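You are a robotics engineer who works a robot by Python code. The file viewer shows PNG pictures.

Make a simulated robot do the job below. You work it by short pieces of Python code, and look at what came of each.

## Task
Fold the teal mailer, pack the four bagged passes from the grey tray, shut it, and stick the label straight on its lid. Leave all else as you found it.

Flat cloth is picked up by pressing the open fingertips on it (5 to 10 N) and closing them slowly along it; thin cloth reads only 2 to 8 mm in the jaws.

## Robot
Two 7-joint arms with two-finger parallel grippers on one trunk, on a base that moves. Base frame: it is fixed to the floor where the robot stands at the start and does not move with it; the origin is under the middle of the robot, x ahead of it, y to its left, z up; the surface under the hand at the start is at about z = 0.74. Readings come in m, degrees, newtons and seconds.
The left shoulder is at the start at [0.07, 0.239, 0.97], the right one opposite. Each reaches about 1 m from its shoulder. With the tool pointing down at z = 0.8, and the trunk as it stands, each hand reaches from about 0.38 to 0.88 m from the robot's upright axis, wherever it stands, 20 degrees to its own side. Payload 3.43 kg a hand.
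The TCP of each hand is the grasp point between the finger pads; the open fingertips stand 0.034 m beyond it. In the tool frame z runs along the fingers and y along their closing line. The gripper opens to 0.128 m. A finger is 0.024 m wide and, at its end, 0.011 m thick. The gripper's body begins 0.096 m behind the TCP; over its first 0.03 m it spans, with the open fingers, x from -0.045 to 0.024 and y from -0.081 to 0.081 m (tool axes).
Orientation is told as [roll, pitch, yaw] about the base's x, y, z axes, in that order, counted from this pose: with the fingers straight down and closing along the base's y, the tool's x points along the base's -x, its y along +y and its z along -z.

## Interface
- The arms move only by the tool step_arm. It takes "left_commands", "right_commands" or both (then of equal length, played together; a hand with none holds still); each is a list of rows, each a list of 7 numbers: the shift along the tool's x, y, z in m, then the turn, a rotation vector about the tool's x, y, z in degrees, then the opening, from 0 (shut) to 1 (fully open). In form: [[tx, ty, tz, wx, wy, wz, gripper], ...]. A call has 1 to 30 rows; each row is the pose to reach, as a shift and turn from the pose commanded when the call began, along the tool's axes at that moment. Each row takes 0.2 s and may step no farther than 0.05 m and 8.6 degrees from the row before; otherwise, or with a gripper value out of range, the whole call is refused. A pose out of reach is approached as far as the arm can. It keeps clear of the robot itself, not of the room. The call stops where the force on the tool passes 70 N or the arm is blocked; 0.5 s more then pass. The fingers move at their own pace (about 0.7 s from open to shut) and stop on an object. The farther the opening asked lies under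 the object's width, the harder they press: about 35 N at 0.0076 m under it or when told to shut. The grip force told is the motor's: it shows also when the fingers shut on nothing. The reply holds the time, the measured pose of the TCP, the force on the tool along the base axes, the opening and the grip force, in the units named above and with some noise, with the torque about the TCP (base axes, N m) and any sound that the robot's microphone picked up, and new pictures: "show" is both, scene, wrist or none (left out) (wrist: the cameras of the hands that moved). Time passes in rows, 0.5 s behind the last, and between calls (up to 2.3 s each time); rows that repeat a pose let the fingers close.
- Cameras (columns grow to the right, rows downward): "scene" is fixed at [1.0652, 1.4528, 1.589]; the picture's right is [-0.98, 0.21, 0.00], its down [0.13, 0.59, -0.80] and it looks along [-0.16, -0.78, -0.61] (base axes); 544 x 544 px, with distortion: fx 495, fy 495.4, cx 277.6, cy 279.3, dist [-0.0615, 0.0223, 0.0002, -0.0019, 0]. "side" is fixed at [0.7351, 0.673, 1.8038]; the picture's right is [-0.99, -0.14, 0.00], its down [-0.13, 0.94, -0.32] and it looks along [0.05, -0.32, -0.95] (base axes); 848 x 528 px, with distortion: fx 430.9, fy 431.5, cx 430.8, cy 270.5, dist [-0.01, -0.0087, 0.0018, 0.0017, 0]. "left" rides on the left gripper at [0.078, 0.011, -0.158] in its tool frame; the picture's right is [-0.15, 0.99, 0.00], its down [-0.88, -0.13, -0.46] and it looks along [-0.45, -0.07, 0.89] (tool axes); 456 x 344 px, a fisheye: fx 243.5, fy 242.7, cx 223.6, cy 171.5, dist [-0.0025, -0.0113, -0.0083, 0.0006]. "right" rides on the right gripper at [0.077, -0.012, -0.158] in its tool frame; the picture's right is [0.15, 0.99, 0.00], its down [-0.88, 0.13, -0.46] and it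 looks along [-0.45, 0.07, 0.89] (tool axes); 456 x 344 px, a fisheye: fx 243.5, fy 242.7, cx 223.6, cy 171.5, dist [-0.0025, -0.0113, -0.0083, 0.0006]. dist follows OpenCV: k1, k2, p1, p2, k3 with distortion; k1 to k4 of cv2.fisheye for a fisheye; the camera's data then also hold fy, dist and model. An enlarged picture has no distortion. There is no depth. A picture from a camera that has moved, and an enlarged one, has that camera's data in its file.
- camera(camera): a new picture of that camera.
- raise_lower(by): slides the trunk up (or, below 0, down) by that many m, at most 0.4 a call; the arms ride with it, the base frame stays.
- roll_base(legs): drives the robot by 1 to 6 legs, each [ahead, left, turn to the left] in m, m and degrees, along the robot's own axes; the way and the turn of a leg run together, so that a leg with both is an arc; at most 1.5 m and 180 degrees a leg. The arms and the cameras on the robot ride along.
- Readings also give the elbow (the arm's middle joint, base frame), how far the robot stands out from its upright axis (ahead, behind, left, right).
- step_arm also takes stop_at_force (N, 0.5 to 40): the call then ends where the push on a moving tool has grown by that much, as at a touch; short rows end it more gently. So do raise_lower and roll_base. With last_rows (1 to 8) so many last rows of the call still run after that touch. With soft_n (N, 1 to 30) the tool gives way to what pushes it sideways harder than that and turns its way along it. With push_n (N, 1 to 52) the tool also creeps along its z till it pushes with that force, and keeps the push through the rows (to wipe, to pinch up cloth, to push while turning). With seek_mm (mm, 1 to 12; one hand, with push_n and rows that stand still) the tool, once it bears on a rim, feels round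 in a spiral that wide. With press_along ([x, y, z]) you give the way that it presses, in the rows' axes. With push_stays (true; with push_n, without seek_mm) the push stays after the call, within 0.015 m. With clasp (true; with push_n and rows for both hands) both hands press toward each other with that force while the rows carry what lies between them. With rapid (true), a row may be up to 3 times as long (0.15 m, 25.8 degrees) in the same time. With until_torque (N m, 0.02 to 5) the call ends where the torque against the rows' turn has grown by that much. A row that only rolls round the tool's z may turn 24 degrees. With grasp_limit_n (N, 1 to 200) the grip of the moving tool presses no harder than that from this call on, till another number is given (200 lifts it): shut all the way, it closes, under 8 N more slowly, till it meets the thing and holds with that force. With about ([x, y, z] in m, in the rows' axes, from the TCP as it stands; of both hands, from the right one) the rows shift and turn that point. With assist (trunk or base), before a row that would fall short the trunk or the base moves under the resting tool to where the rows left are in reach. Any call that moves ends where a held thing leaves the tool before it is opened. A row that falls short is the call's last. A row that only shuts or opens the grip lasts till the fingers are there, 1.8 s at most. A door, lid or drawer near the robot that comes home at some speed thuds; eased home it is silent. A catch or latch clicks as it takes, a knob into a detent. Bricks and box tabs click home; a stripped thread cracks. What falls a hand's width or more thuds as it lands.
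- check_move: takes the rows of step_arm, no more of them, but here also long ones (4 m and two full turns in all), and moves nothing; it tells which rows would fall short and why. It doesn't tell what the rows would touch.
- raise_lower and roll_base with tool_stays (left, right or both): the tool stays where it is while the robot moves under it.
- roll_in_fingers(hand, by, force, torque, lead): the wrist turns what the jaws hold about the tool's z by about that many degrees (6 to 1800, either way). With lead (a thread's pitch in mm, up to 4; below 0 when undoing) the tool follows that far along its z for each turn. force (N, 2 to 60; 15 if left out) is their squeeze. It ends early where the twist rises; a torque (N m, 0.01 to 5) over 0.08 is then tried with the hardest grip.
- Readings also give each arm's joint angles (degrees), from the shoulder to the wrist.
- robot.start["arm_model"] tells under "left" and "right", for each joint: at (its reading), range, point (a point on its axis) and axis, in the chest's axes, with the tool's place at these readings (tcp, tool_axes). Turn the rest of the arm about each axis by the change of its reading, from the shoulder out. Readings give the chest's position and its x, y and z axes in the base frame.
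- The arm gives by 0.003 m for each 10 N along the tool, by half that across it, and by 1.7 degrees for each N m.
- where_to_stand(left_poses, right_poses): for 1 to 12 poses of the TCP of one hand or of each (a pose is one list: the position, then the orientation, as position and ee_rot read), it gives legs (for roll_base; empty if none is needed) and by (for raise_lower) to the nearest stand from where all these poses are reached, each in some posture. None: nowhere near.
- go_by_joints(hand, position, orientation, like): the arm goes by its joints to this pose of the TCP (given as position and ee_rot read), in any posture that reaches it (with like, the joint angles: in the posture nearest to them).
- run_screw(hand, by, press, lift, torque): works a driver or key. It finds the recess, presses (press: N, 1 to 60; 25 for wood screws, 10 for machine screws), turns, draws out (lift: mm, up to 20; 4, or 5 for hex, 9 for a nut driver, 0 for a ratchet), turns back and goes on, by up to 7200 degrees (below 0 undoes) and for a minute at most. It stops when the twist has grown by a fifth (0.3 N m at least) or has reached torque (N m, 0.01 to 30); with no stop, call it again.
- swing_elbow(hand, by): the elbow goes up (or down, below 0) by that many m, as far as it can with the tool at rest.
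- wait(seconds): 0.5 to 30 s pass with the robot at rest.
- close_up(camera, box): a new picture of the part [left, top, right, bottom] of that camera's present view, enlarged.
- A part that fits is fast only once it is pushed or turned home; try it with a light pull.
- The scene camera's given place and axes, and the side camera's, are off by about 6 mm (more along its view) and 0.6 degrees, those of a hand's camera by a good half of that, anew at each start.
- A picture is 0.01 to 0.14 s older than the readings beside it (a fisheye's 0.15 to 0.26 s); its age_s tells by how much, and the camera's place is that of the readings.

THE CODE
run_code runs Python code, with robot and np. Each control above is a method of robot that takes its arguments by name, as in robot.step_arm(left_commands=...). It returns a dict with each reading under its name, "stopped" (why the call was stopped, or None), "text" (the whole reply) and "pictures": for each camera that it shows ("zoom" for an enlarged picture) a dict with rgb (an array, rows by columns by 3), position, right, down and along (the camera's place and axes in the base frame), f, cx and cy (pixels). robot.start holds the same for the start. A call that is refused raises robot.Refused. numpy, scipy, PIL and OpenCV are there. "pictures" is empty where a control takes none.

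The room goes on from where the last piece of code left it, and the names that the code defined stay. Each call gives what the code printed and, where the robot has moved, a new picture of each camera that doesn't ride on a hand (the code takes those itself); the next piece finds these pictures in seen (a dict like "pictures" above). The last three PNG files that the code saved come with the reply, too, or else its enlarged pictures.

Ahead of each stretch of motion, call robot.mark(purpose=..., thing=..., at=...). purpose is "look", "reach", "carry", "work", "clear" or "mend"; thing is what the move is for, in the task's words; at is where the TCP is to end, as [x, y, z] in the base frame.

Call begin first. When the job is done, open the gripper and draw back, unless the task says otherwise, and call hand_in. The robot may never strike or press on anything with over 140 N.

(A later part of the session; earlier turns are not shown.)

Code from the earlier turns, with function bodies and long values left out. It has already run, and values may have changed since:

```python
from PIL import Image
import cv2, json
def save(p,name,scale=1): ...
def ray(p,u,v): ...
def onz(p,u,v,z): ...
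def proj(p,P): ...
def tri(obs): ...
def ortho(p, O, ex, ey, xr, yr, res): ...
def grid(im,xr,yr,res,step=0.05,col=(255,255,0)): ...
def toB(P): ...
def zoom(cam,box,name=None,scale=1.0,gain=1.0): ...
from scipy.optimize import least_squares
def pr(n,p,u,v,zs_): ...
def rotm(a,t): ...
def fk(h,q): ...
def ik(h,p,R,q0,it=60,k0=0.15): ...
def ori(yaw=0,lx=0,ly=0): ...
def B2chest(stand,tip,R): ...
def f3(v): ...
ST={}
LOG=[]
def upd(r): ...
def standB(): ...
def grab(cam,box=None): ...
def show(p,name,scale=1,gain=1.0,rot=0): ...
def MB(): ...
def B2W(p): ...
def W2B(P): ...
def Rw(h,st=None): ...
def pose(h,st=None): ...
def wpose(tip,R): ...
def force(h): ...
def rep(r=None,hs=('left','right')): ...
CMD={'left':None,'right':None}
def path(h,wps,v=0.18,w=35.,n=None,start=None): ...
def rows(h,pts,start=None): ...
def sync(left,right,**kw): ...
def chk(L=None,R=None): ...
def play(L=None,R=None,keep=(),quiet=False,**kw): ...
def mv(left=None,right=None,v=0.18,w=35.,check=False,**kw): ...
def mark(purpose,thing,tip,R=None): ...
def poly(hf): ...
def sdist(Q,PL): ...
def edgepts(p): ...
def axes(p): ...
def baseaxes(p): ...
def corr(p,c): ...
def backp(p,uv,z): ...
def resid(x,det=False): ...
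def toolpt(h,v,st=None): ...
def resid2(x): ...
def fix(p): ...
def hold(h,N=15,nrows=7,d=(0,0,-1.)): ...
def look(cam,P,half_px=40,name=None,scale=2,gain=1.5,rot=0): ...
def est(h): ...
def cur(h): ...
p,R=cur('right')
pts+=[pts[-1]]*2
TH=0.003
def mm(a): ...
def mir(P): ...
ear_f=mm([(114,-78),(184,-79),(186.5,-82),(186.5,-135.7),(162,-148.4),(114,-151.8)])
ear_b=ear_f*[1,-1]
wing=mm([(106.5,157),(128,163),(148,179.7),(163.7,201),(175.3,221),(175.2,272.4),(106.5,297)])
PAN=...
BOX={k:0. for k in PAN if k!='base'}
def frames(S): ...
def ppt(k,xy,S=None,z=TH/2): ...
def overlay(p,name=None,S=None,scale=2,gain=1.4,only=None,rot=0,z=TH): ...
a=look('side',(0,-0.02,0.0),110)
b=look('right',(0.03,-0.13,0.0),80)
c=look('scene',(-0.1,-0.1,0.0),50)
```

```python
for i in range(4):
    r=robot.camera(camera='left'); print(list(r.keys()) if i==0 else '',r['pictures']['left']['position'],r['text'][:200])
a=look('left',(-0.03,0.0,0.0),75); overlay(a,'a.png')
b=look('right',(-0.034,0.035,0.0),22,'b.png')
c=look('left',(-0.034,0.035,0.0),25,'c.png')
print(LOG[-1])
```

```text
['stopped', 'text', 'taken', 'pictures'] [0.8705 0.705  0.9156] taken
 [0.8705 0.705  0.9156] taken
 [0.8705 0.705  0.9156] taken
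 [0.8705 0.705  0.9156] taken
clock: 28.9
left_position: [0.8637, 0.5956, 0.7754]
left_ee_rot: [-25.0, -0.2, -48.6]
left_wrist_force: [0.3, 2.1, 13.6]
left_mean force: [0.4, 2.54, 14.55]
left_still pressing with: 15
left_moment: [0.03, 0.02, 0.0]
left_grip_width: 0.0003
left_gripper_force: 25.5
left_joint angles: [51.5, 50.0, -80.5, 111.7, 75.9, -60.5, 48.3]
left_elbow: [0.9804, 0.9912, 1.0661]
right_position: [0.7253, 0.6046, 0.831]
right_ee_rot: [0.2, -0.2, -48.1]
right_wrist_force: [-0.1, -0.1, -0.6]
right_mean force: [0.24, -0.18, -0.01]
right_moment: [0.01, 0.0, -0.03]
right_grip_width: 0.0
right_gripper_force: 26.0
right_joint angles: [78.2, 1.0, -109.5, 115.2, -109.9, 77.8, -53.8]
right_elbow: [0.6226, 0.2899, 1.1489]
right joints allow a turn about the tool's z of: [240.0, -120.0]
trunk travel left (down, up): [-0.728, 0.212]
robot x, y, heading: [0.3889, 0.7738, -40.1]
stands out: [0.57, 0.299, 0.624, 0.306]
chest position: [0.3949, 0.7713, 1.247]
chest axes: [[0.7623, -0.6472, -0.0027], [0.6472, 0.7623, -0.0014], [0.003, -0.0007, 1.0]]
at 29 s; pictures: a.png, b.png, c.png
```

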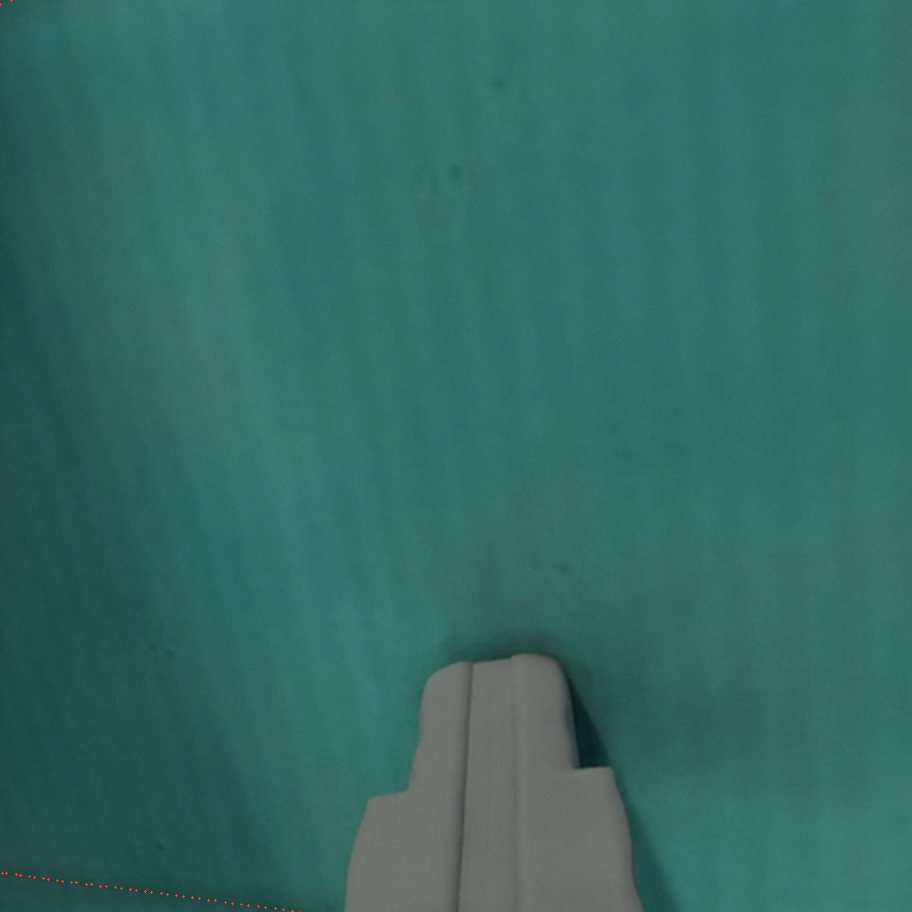

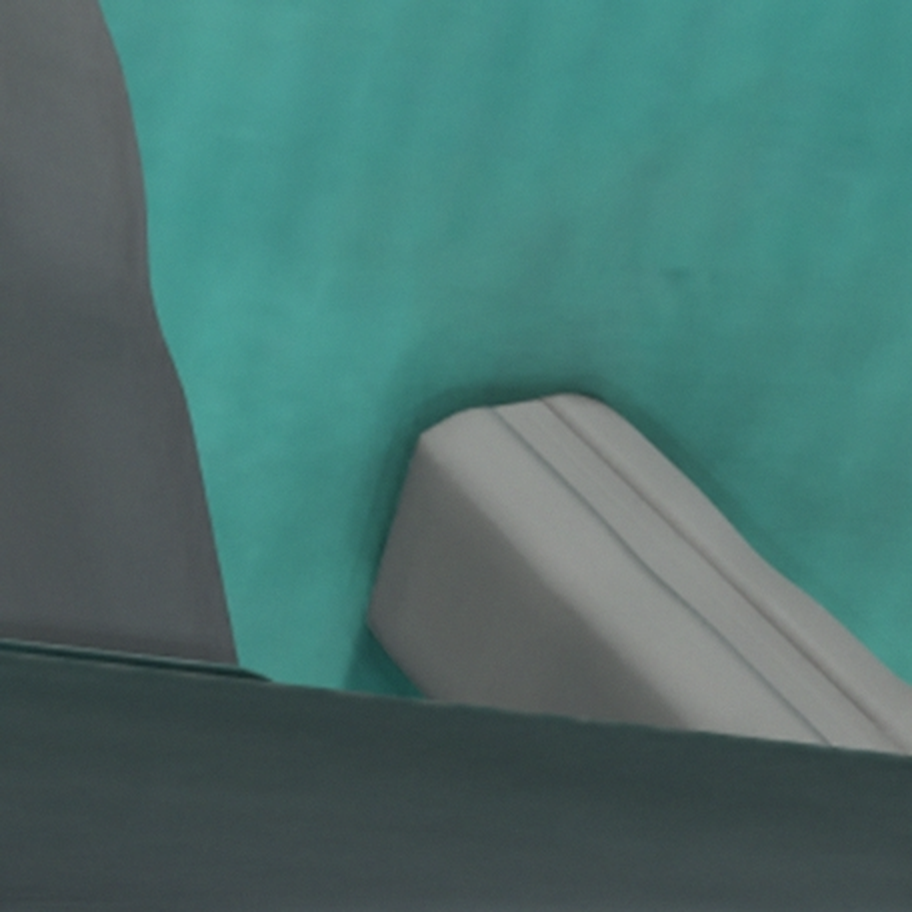

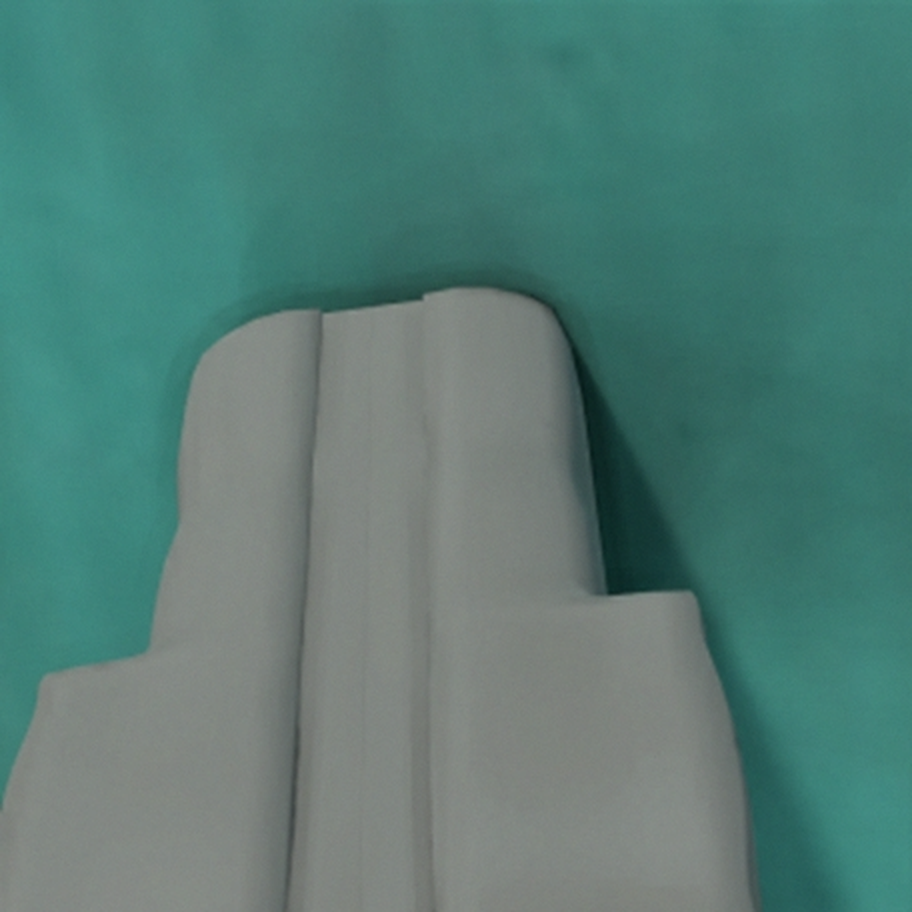

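```python
BOX['y']=0.001
def force(h):
    k=h+'_mean force'
    return np.array(ST[k] if ST.get('_mean_'+h) else ST[h+'_wrist_force'])@MB()
def upd(r):
    for k,v in r.items():
        if k not in('pictures','text','arm_model'): ST[k]=v
    for h in('left','right'): ST['_mean_'+h]=(h+'_mean force') in r
    return r
def rep(r=None,hs=('left','right')):
    if r is not None:
        print('t',r['clock'],'stopped:',r['stopped'])
        known=('clock','left_','right_','trunk','robot x','stands','chest','left joints','right joints','stopped in')
        for l in r['text'].split('\n'):
            if not l.startswith(known): print('  >',l)
    for h in hs:
        p,R=pose(h); 
        print(' ',h[0].upper(),'tip',(p*1000).round(1),'z',R[:,2].round(3),'y',R[:,1].round(3),'F',force(h).round(1),'M',(np.array(ST[h+'_moment'])@MB()).round(2),'w',ST[h+'_grip_width'],ST[h+'_gripper_force'],'q',np.round(ST[h+'_joint angles']).astype(int),'elb',W2B(ST[h+'_elbow']).round(2))
mark('mend','teal mailer',(0.07,-0.168,0.0))
RF=ori(0,0,1.5)
lw=[((-0.035,0.036,0.02),ori(0,-22,0),0.0,0.08),((-0.036,0.042,0.022),ori(0,-8,0),0.3),((-0.036,0.045,0.016),ori(0),0.9),((-0.036,0.045,0.006),ori(0),0.9,0.05)]
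rw=[((0.06,-0.15,0.04),RF,0.0),((0.07,-0.168,0.02),RF,0.0),((0.07,-0.168,0.003),RF,0.0,0.05)]
mv(left=lw,right=rw,check=True)
r=mv(left=lw,right=rw,v=0.12)
r=hold('left',11,5)
```

```text
check: every row is in reach
t 30.8 stopped: None
  L tip [-37.5  43.6   5.7] z [ 0.002 -0.005 -1.   ] y [-1.     0.002 -0.002] F [ 0.7 -0.2 -0.1] M [0.03 0.03 0.02] w 0.1147 0.1 q [ 59  38 -88 114  61 -85  69] elb [-0.34 -0.1   0.32]
  R tip [  69.1 -166.6    2.2] z [-0.002 -0.026 -1.   ] y [-1.     0.002  0.002] F [-0.8  0.   0.2] M [-0.03 -0.03  0.  ] w 0.0 25.4 q [  69   -4 -116  121 -120   80  -40] elb [0.3  0.07 0.34]
t 32.1 stopped: None
  L tip [-37.4  44.4   3. ] z [-0.    -0.003 -1.   ] y [-1.     0.002  0.   ] F [-1.3 -2.2  9.1] M [-0.05  0.1   0.01] w 0.1147 0.1 q [ 58  38 -88 114  60 -85  69] elb [-0.34 -0.1   0.32]
  R tip [  69.3 -166.9    2. ] z [-0.002 -0.026 -1.   ] y [-1.     0.002  0.002] F [-0.2  0.  -0.1] M [-0.04  0.    0.01] w 0.0 25.3 q [  69   -4 -116  121 -120   80  -40] elb [0.3  0.07 0.34]
at 32 s; pictures: scene, side
```

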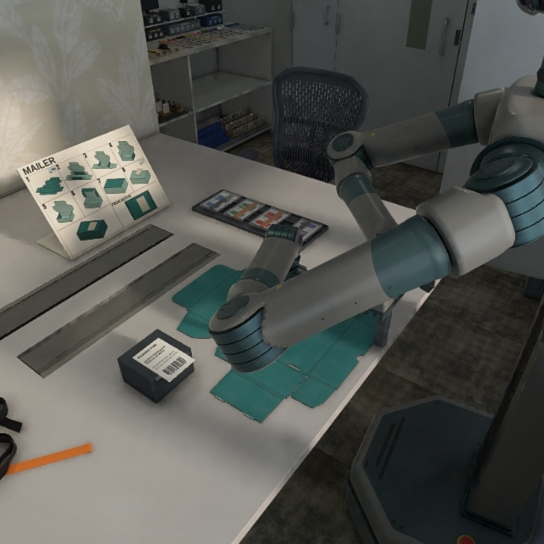

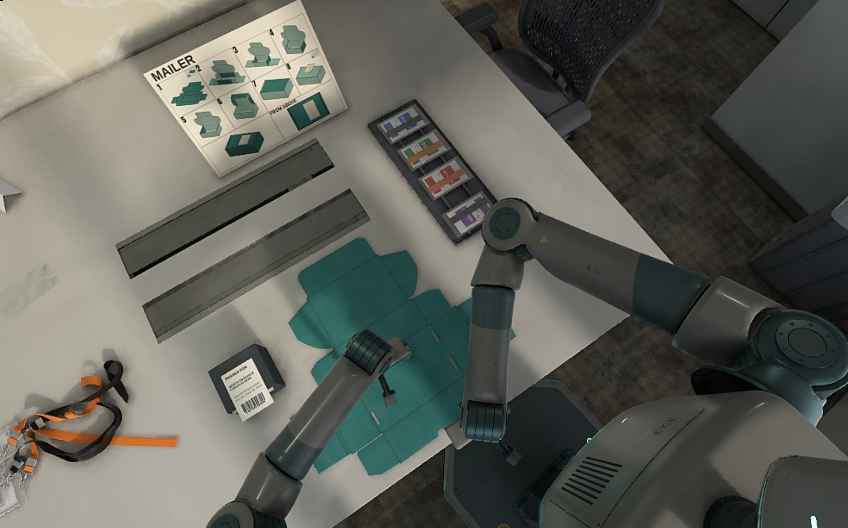

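```python
def at(p,R,g=0.0): return (np.array(p,float),R,g)
r=play(R=[at((0.0693,-0.1665,-0.0002),RF)]*2)
p0,R0=cur('right')
def pushplay(h,pts,N,d,**kw):
    p,R=cur(h)
    return play(**{h[0].upper():pts},push_n=N,press_along=(R.T@np.array(d,float)).tolist(),**kw)
mark('work','teal mailer',(0.07,-0.16,0.02))
pts=[at(p0,R0)]*4
for th in [0.8,2,4,7,10,14]:
    t=np.radians(th); pts.append(at(p0+[0,0.0775*(1-np.cos(t)),0.0775*np.sin(t)],R0))
pts+=[pts[-1]]*2
r=pushplay('right',pts,4.0,(0,1,0)); rep(hs=['left'])
a=look('right',(0.05,-0.14,0.01),70,'a.png'); b=look('scene',(0.02,-0.14,0.01),40,'b.png')
```

```text
t 32.6 stopped: None
  R tip [  68.3 -166.8    0.6] z [-0.002 -0.026 -1.   ] y [-1.     0.002  0.002] F [ 0.5 -0.8 -0.8] M [-0.01 -0.    0.01] w 0.0 25.1 q [  69   -4 -117  121 -120   80  -40] elb [0.31 0.07 0.34]
t 35.3 stopped: None
  R tip [  69.3 -156.    19.4] z [-0.002 -0.026 -1.   ] y [-1.     0.002  0.002] F [-0.1 -0.3  0.2] M [ 0.01 -0.01 -0.02] w 0.0 25.4 q [  71   -3 -115  122 -118   80  -41] elb [0.31 0.08 0.36]
  L tip [-37.4  45.1   3. ] z [ 0.    -0.002 -1.   ] y [-1.    -0.002 -0.   ] F [-1.3 -0.2 11. ] M [0.03 0.   0.12] w 0.1149 0.1 q [ 58  38 -88 114  60 -85  69] elb [-0.34 -0.1   0.32]
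at 35 s; pictures: scene, side, a.png, b.png
```

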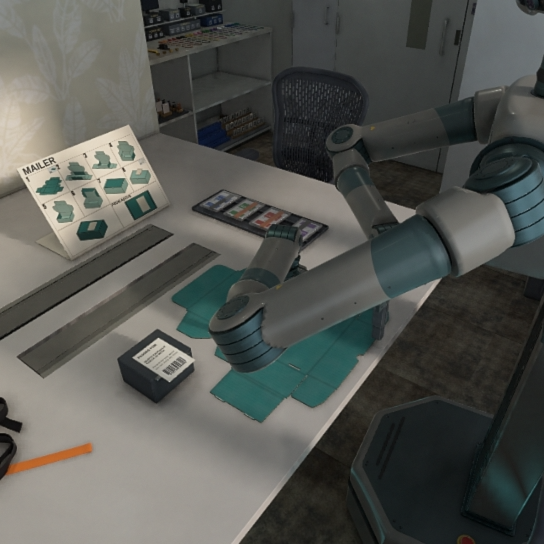

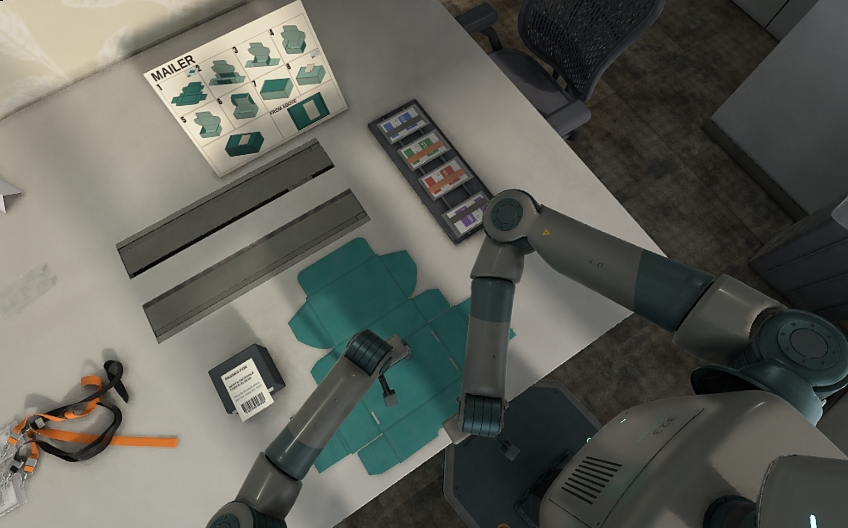

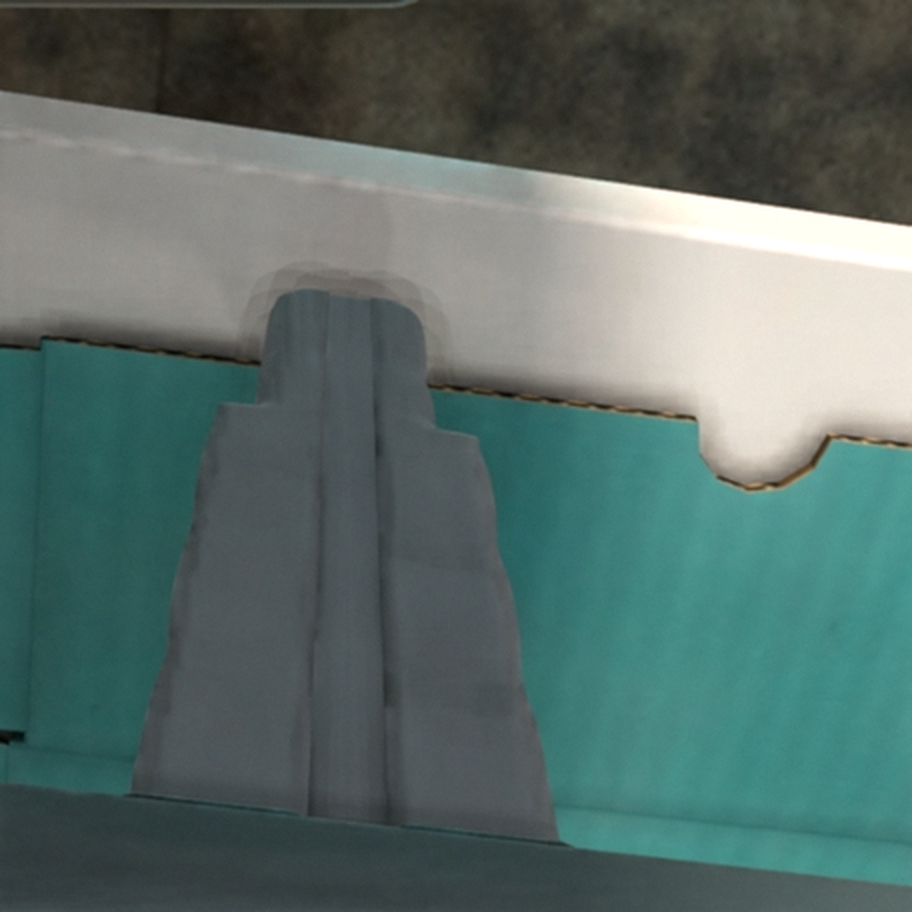

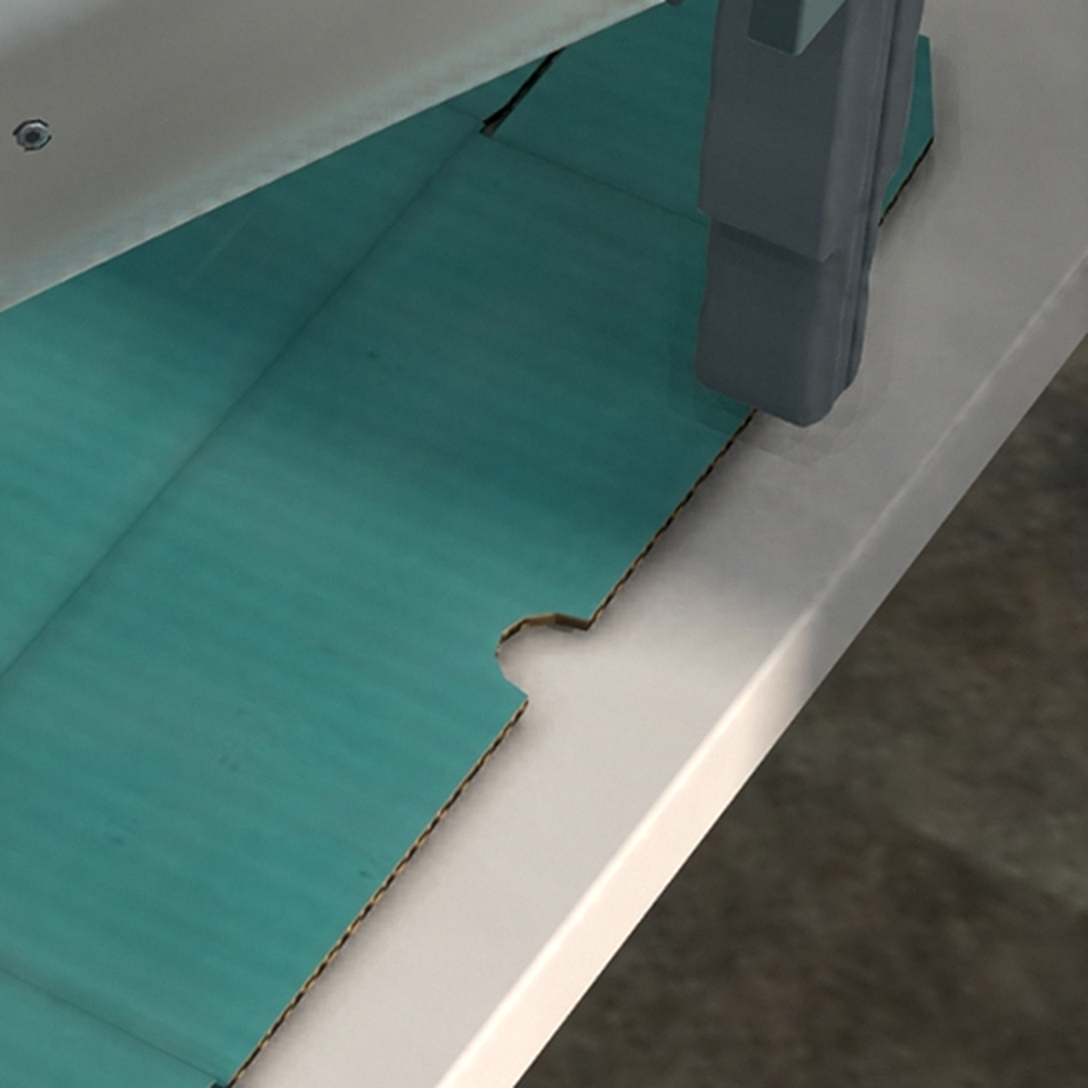

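```python
def inpoly(Q,PL):
    x,y=Q[:,0][:,None],Q[:,1][:,None]; a=PL[None];b=np.roll(PL,-1,0)[None]
    c=((a[...,1]>y)!=(b[...,1]>y))&(x<(b[...,0]-a[...,0])*(y-a[...,1])/(b[...,1]-a[...,1]+1e-12)+a[...,0])
    return c.sum(1)%2==1
SAMP={}
for k,(par,hp,ax,ol) in PAN.items():
    pts=[];nr=[]
    area=np.sum(ol[:,0]*np.roll(ol[:,1],-1)-np.roll(ol[:,0],-1)*ol[:,1])
    for a,b in zip(ol,np.roll(ol,-1,0)):
        Ln=np.linalg.norm(b-a)
        if Ln<0.012: continue
        t=(b-a)/Ln; n=np.array([t[1],-t[0]])*np.sign(area)
        for s in np.arange(0.004,Ln-0.003,0.005): pts.append(a+t*s); nr.append(n)
    SAMP[k]=(np.array(pts),np.array(nr))
def visible(P,o,F,skip):
    vis=np.ones(len(P),bool)
    for k,(par,hp,ax,ol) in PAN.items():
        if k==skip: continue
        R,t=F[k]; Pl=(P-t)@R; ol_=(o-t)@R; dz=Pl[:,2]-ol_[2]; s=(TH/2-ol_[2])/np.where(abs(dz)<1e-9,1e-9,dz)
        X=ol_+s[:,None]*(Pl-ol_); dist=(1-s)*np.linalg.norm(Pl-ol_,axis=1)
        vis&=~((s>0)&(dist>0.004)&inpoly(X[:,:2],ol))
    return vis
def tealness(c): return (c[...,1]-c[...,0])/(c[...,1]+c[...,0]+12)
def fitbox(views,free,S=None,radii=(0.008,0.004,0.002),verbose=True,only=None):
    S=dict(S or BOX); sc_={k:(1000. if k in('x','y','z') else 1.) for k in free}
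    ims=[cv2.GaussianBlur(p['rgb'].astype(np.float32),(0,0),0.8) for p in views]
    for rad in radii:
        F=frames(S); obs=[]
        for p,im in zip(views,ims):
            o=W2B(p['position']); H,W=im.shape[:2]
            for k,(pts,nr) in SAMP.items():
                if only and k not in only: continue
                R,t=F[k]; ol_=(o-t)@R; z=TH if ol_[2]>TH/2 else 0.
                Pl=np.c_[pts,np.full(len(pts),z)]; P=Pl@R.T+t
                dv=ol_-Pl; dist=np.linalg.norm(dv,axis=1)
                ok=visible(P,o,F,k)&(np.abs(dv[:,2])/dist>0.12)&((B2W(P)-p['position'])@p['along']>0.03)
                if not ok.any(): continue
                Pl=Pl[ok];P=P[ok];n=nr[ok];dist=dist[ok]
                uv=proj(p,B2W(P)); T=np.c_[-n[:,1],n[:,0],np.zeros(len(n))]@R.T; N=np.c_[n,np.zeros(len(n))]@R.T
                tt=proj(p,B2W(P+T*0.001))-uv; tt/=np.linalg.norm(tt,axis=1,keepdims=True); nn=np.c_[tt[:,1],-tt[:,0]]
                nn*=np.sign(((proj(p,B2W(P+N*0.001))-uv)*nn).sum(1))[:,None]
                mpp=dist/p['f']; ds=np.linspace(-1,1,41)[None]*np.maximum(rad/mpp,3.0)[:,None]
                Q=uv[:,None]+ds[...,None]*nn[:,None]
                ins=(Q[...,0].min(1)>4)&(Q[...,1].min(1)>4)&(Q[...,0].max(1)<W-5)&(Q[...,1].max(1)<H-5)
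                sm=lambda Q:cv2.remap(im,Q[...,0].astype(np.float32),Q[...,1].astype(np.float32),cv2.INTER_LINEAR)
                ci=sm(Q-1.2*nn[:,None]);co=sm(Q+1.2*nn[:,None]);cii=sm(Q-3*nn[:,None])
                gi=ci[...,1]-ci[...,0];go=co[...,1]-co[...,0]
                g=np.abs(gi-go)/(np.maximum(gi,go)+8)*(tealness(cii)>0.15)
                j=g.argmax(1); ii=np.arange(len(j)); good=ins&(g[ii,j]>0.16)&(j>0)&(j<40)
                if good.any(): obs.append((p,k,Pl[good],Q[ii,j][good],nn[good],mpp[good]))
        def res(v):
            S2=dict(S); S2.update({k:v[i]/sc_[k] for i,k in enumerate(free)}); F2=frames(S2)
            out=[((proj(p,B2W(Pl@F2[k][0].T+F2[k][1]))-Q)*nn).sum(1)*mpp/(0.0005+0.5*mpp) for p,k,Pl,Q,nn,mpp in obs]
            return np.concatenate(out+[(v-v0)/30])
        v0=np.array([S[k]*sc_[k] for k in free])
        so=least_squares(res,v0,loss='cauchy',max_nfev=30); S.update({k:so.x[i]/sc_[k] for i,k in enumerate(free)})
    if verbose:
        sd=np.sqrt(np.diag(np.linalg.inv(so.jac.T@so.jac+1e-6*np.eye(len(free)))))
        print('fit',{k:'%.1f(%.1f)'%(so.x[i],sd[i]) for i,k in enumerate(free)},'n',len(so.fun),'med',round(float(np.median(np.abs(so.fun))),2))
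    return S
def views(P=(0,0.03,0.03),cams=('side','scene','left','right'),hp={'side':130,'scene':120,'left':130,'right':130}):
    return [look(c,P,hp[c]) for c in cams]
V=views()+[b]
S=fitbox(V,['x','y','yaw','front'])
S2=fitbox([V[0],V[1],b],['x','y','yaw','front'])
overlay(b,'a.png',S2); overlay(V[2],'b.png',S2)
```

```text
Traceback (most recent call last):
  File "code32", line 65, in <module>
    S=fitbox(V,['x','y','yaw','front'])
  File "code32", line 27, in fitbox
    ims=[cv2.GaussianBlur(p['rgb'].astype(np.float32),(0,0),0.8) for p in views]
                          ~^^^^^^^
IndexError: only integers, slices (`:`), ellipsis (`...`), numpy.newaxis (`None`) and integer or boolean arrays are valid indices
at 35 s; pictures: 106_zoom.png, 108_zoom.png, 110_zoom.png
```

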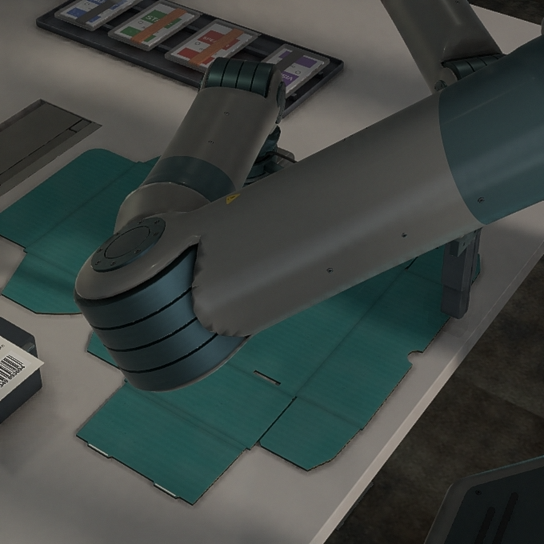

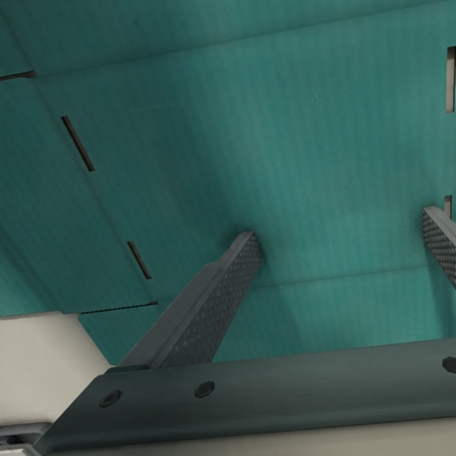

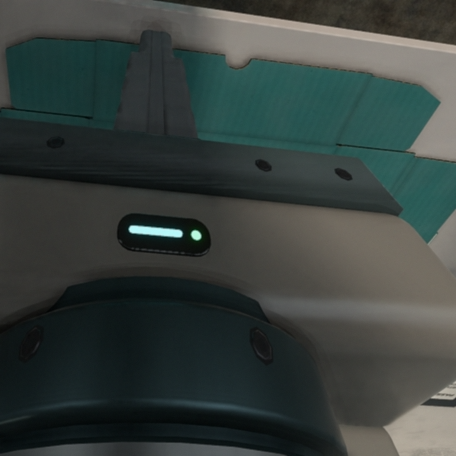

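```python
def wide(cam,name=None,scale=2,gain=1.5,rot=0,box=(20,0,436,250)):
    p=fix(grab(cam,box))
    if name: show(p,name,scale,gain,rot)
    return p
def views(P=(0,0.03,0.03)):
    return [look('side',P,130),look('scene',P,120),wide('left'),wide('right')]
vb=look('scene',(0.02,-0.14,0.01),40)
V=views()+[vb]
S=fitbox(V,['x','y','yaw','front'])
S2=fitbox([V[0],V[1],vb],['x','y','yaw','front'])
overlay(vb,'a.png',S2); overlay(V[2],'b.png',S2)
```

```text
fit {'x': '-0.9(0.1)', 'y': '1.0(0.1)', 'yaw': '0.5(0.0)', 'front': '0.8(0.2)'} n 1280 med 1.24
fit {'x': '-1.0(0.1)', 'y': '2.4(0.1)', 'yaw': '0.6(0.0)', 'front': '-1.7(0.3)'} n 721 med 0.94
at 35 s; pictures: a.png, b.png
```

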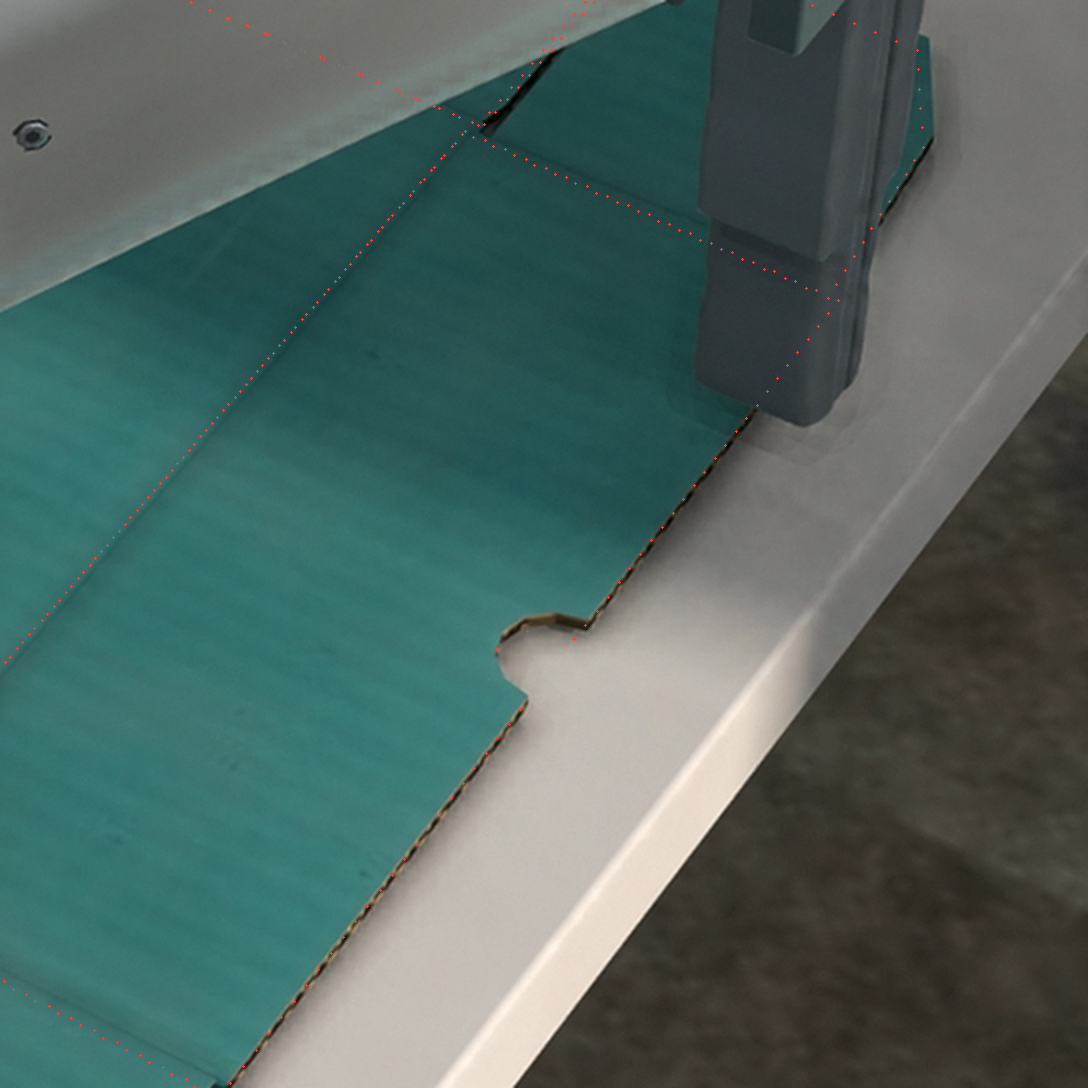

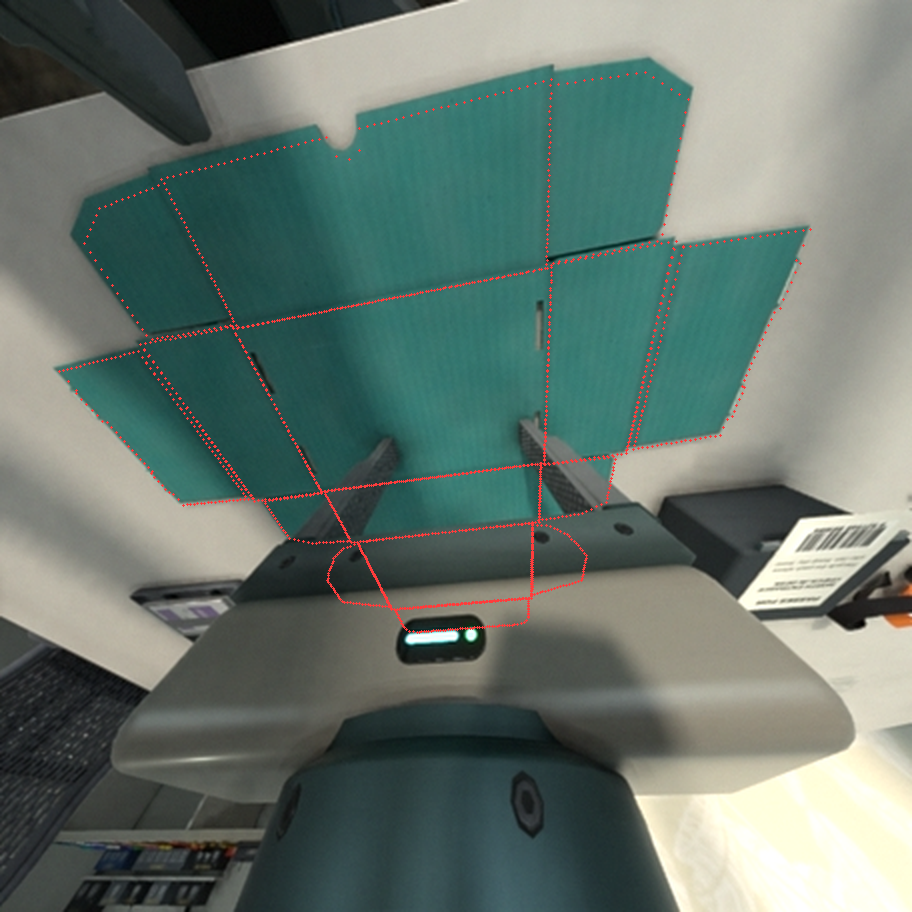

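```python
BOX.update(x=-0.001,y=0.0015,yaw=0.55,front=2.5)
mark('mend','teal mailer',(0.06,-0.167,0.0))
r=mv(right=[((0.062,-0.169,0.014),ori(0),0.0),((0.06,-0.168,-0.0005),ori(0),0.0,0.04)],v=0.07)
mark('work','teal mailer',(0.06,-0.13,0.06))
p0,R0=cur('right'); E0=p0+[0,0.012,0]
pts=[at(p0,R0)]*3
for th,al in [(3,1),(8,4),(15,8),(24,12),(34,15),(45,15),(55,15)]:
    t=np.radians(th); R=ori(0,0,-al); E=E0+[0,0.0775*(1-np.cos(t)),0.0775*np.sin(t)]
    pts.append(at(E+0.012*R[:,0],R))
chk(R=pts)
r=pushplay('right',pts,6.0,(0,1,0)); rep(hs=['left'])
a=wide('left','a.png'); b=look('scene',(0.02,-0.12,0.02),50,'b.png')
```

```text
t 36.5 stopped: None
  R tip [  61.2 -166.4   -0.1] z [ 0.003 -0.003 -1.   ] y [-1.     0.    -0.003] F [ 2.  -0.7  5.7] M [ 0.03 -0.05 -0.01] w 0.0 25.7 q [  69   -5 -117  120 -121   81  -39] elb [0.29 0.07 0.34]
check: every row is in reach
t 39.2 stopped: None
  R tip [  61.7 -118.8   60.2] z [-0.006  0.262 -0.965] y [-1.    -0.003  0.005] F [0.7 0.5 0.1] M [0.01 0.04 0.  ] w 0.0 25.2 q [  76  -10 -116  126 -123   94  -30] elb [0.26 0.08 0.39]
  L tip [-38.1  44.4   2.4] z [ 0.    -0.002 -1.   ] y [-1.    -0.002 -0.   ] F [-1.6 -0.2 10.3] M [0.03 0.04 0.13] w 0.1149 0.0 q [ 58  38 -87 114  60 -85  69] elb [-0.34 -0.1   0.32]
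at 39 s; pictures: scene, side, a.png, b.png
```

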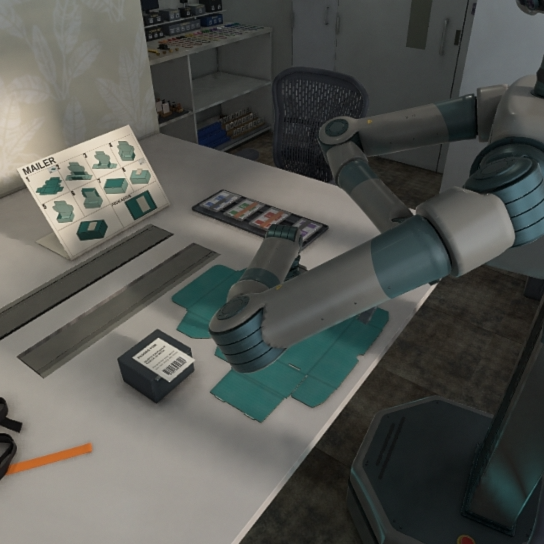

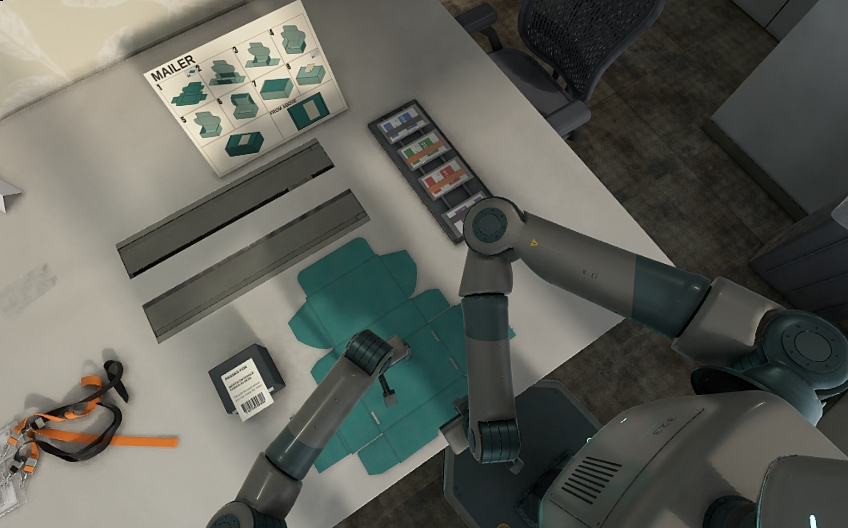

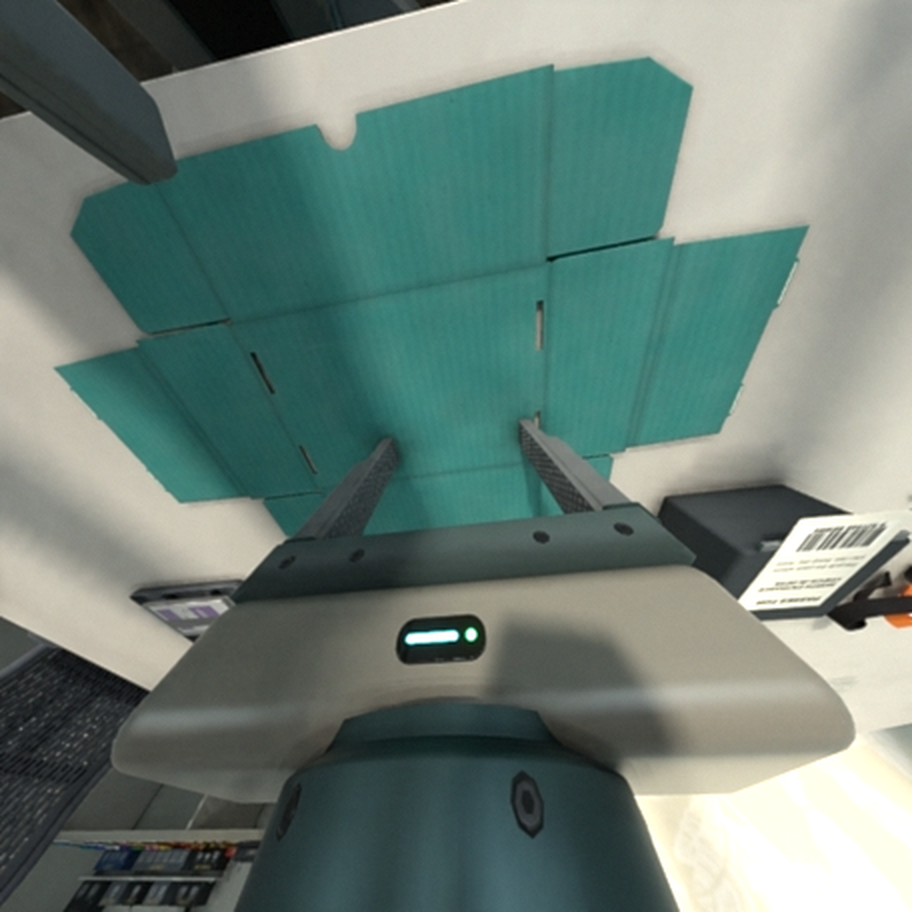

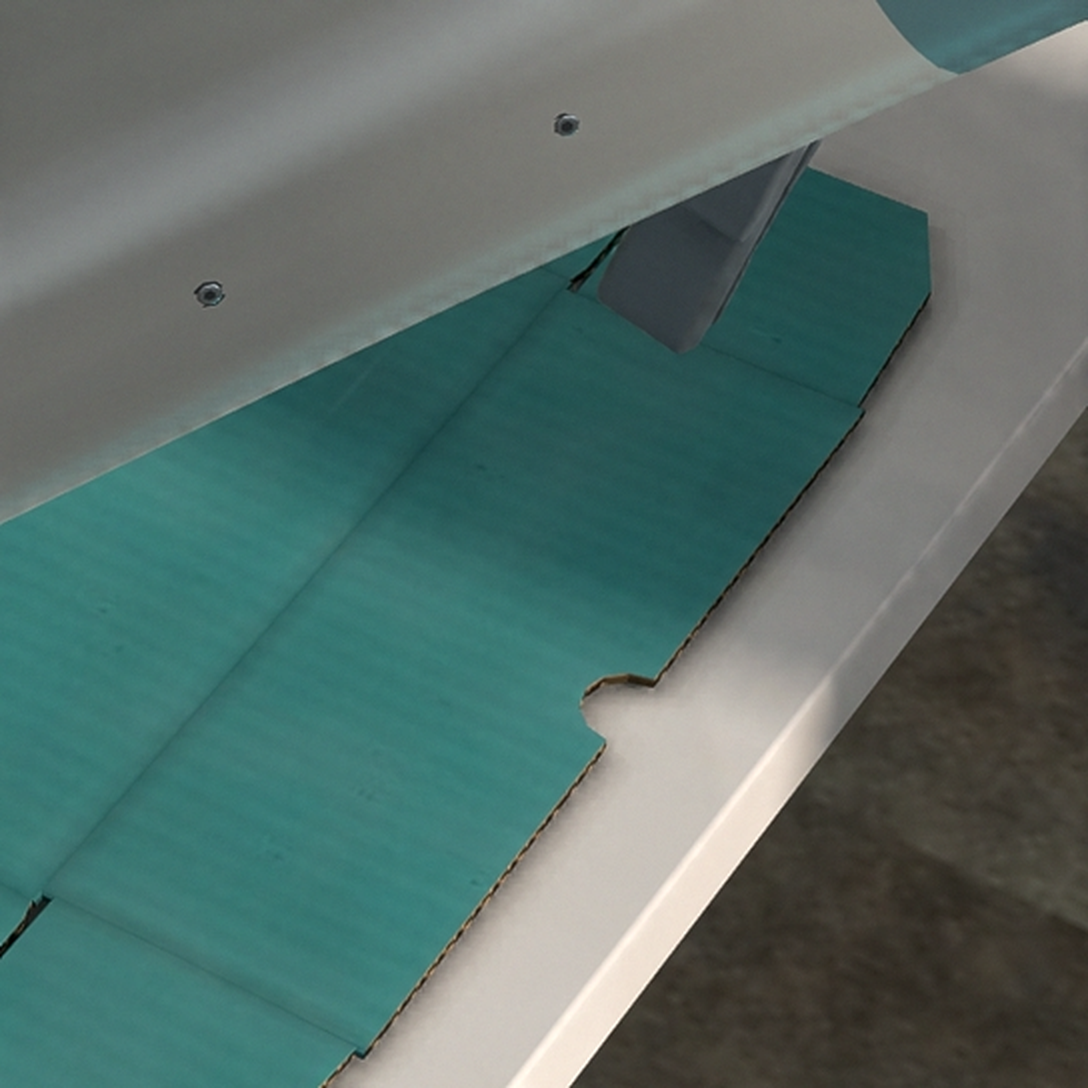

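```python
mark('carry','teal mailer',(0.092,-0.091,0.003))
r=upd(robot.roll_base(legs=[[-0.184,-0.022,-8.0]],tool_stays='left')); rep(r); print(standB())
a=wide('left','a.png'); b=wide('right','b.png',box=(200,0,456,200),gain=2)
```

```text
t 43.6 stopped: None
  L tip [-37.8  46.6   3.3] z [-0.    -0.002 -1.   ] y [-1.  0.  0.] F [ 1.2 -3.9 10.7] M [-0.08  0.09  0.03] w 0.1148 0.1 q [ 63  38 -82  85  70 -79  47] elb [-0.26 -0.2   0.35]
  R tip [ 137.3 -283.3   60.8] z [ 0.03   0.26  -0.965] y [-0.991  0.135  0.005] F [ 0.4  0.9 -1. ] M [ 0.02 -0.02  0.  ] w 0.0 25.4 q [  76  -10 -116  126 -124   94  -30] elb [ 0.36 -0.12  0.39]
(np.float64(0.2204878096541166), np.float64(-0.589535981592209), np.float64(0.08860486310354787))
at 44 s; pictures: scene, side, a.png, b.png
```

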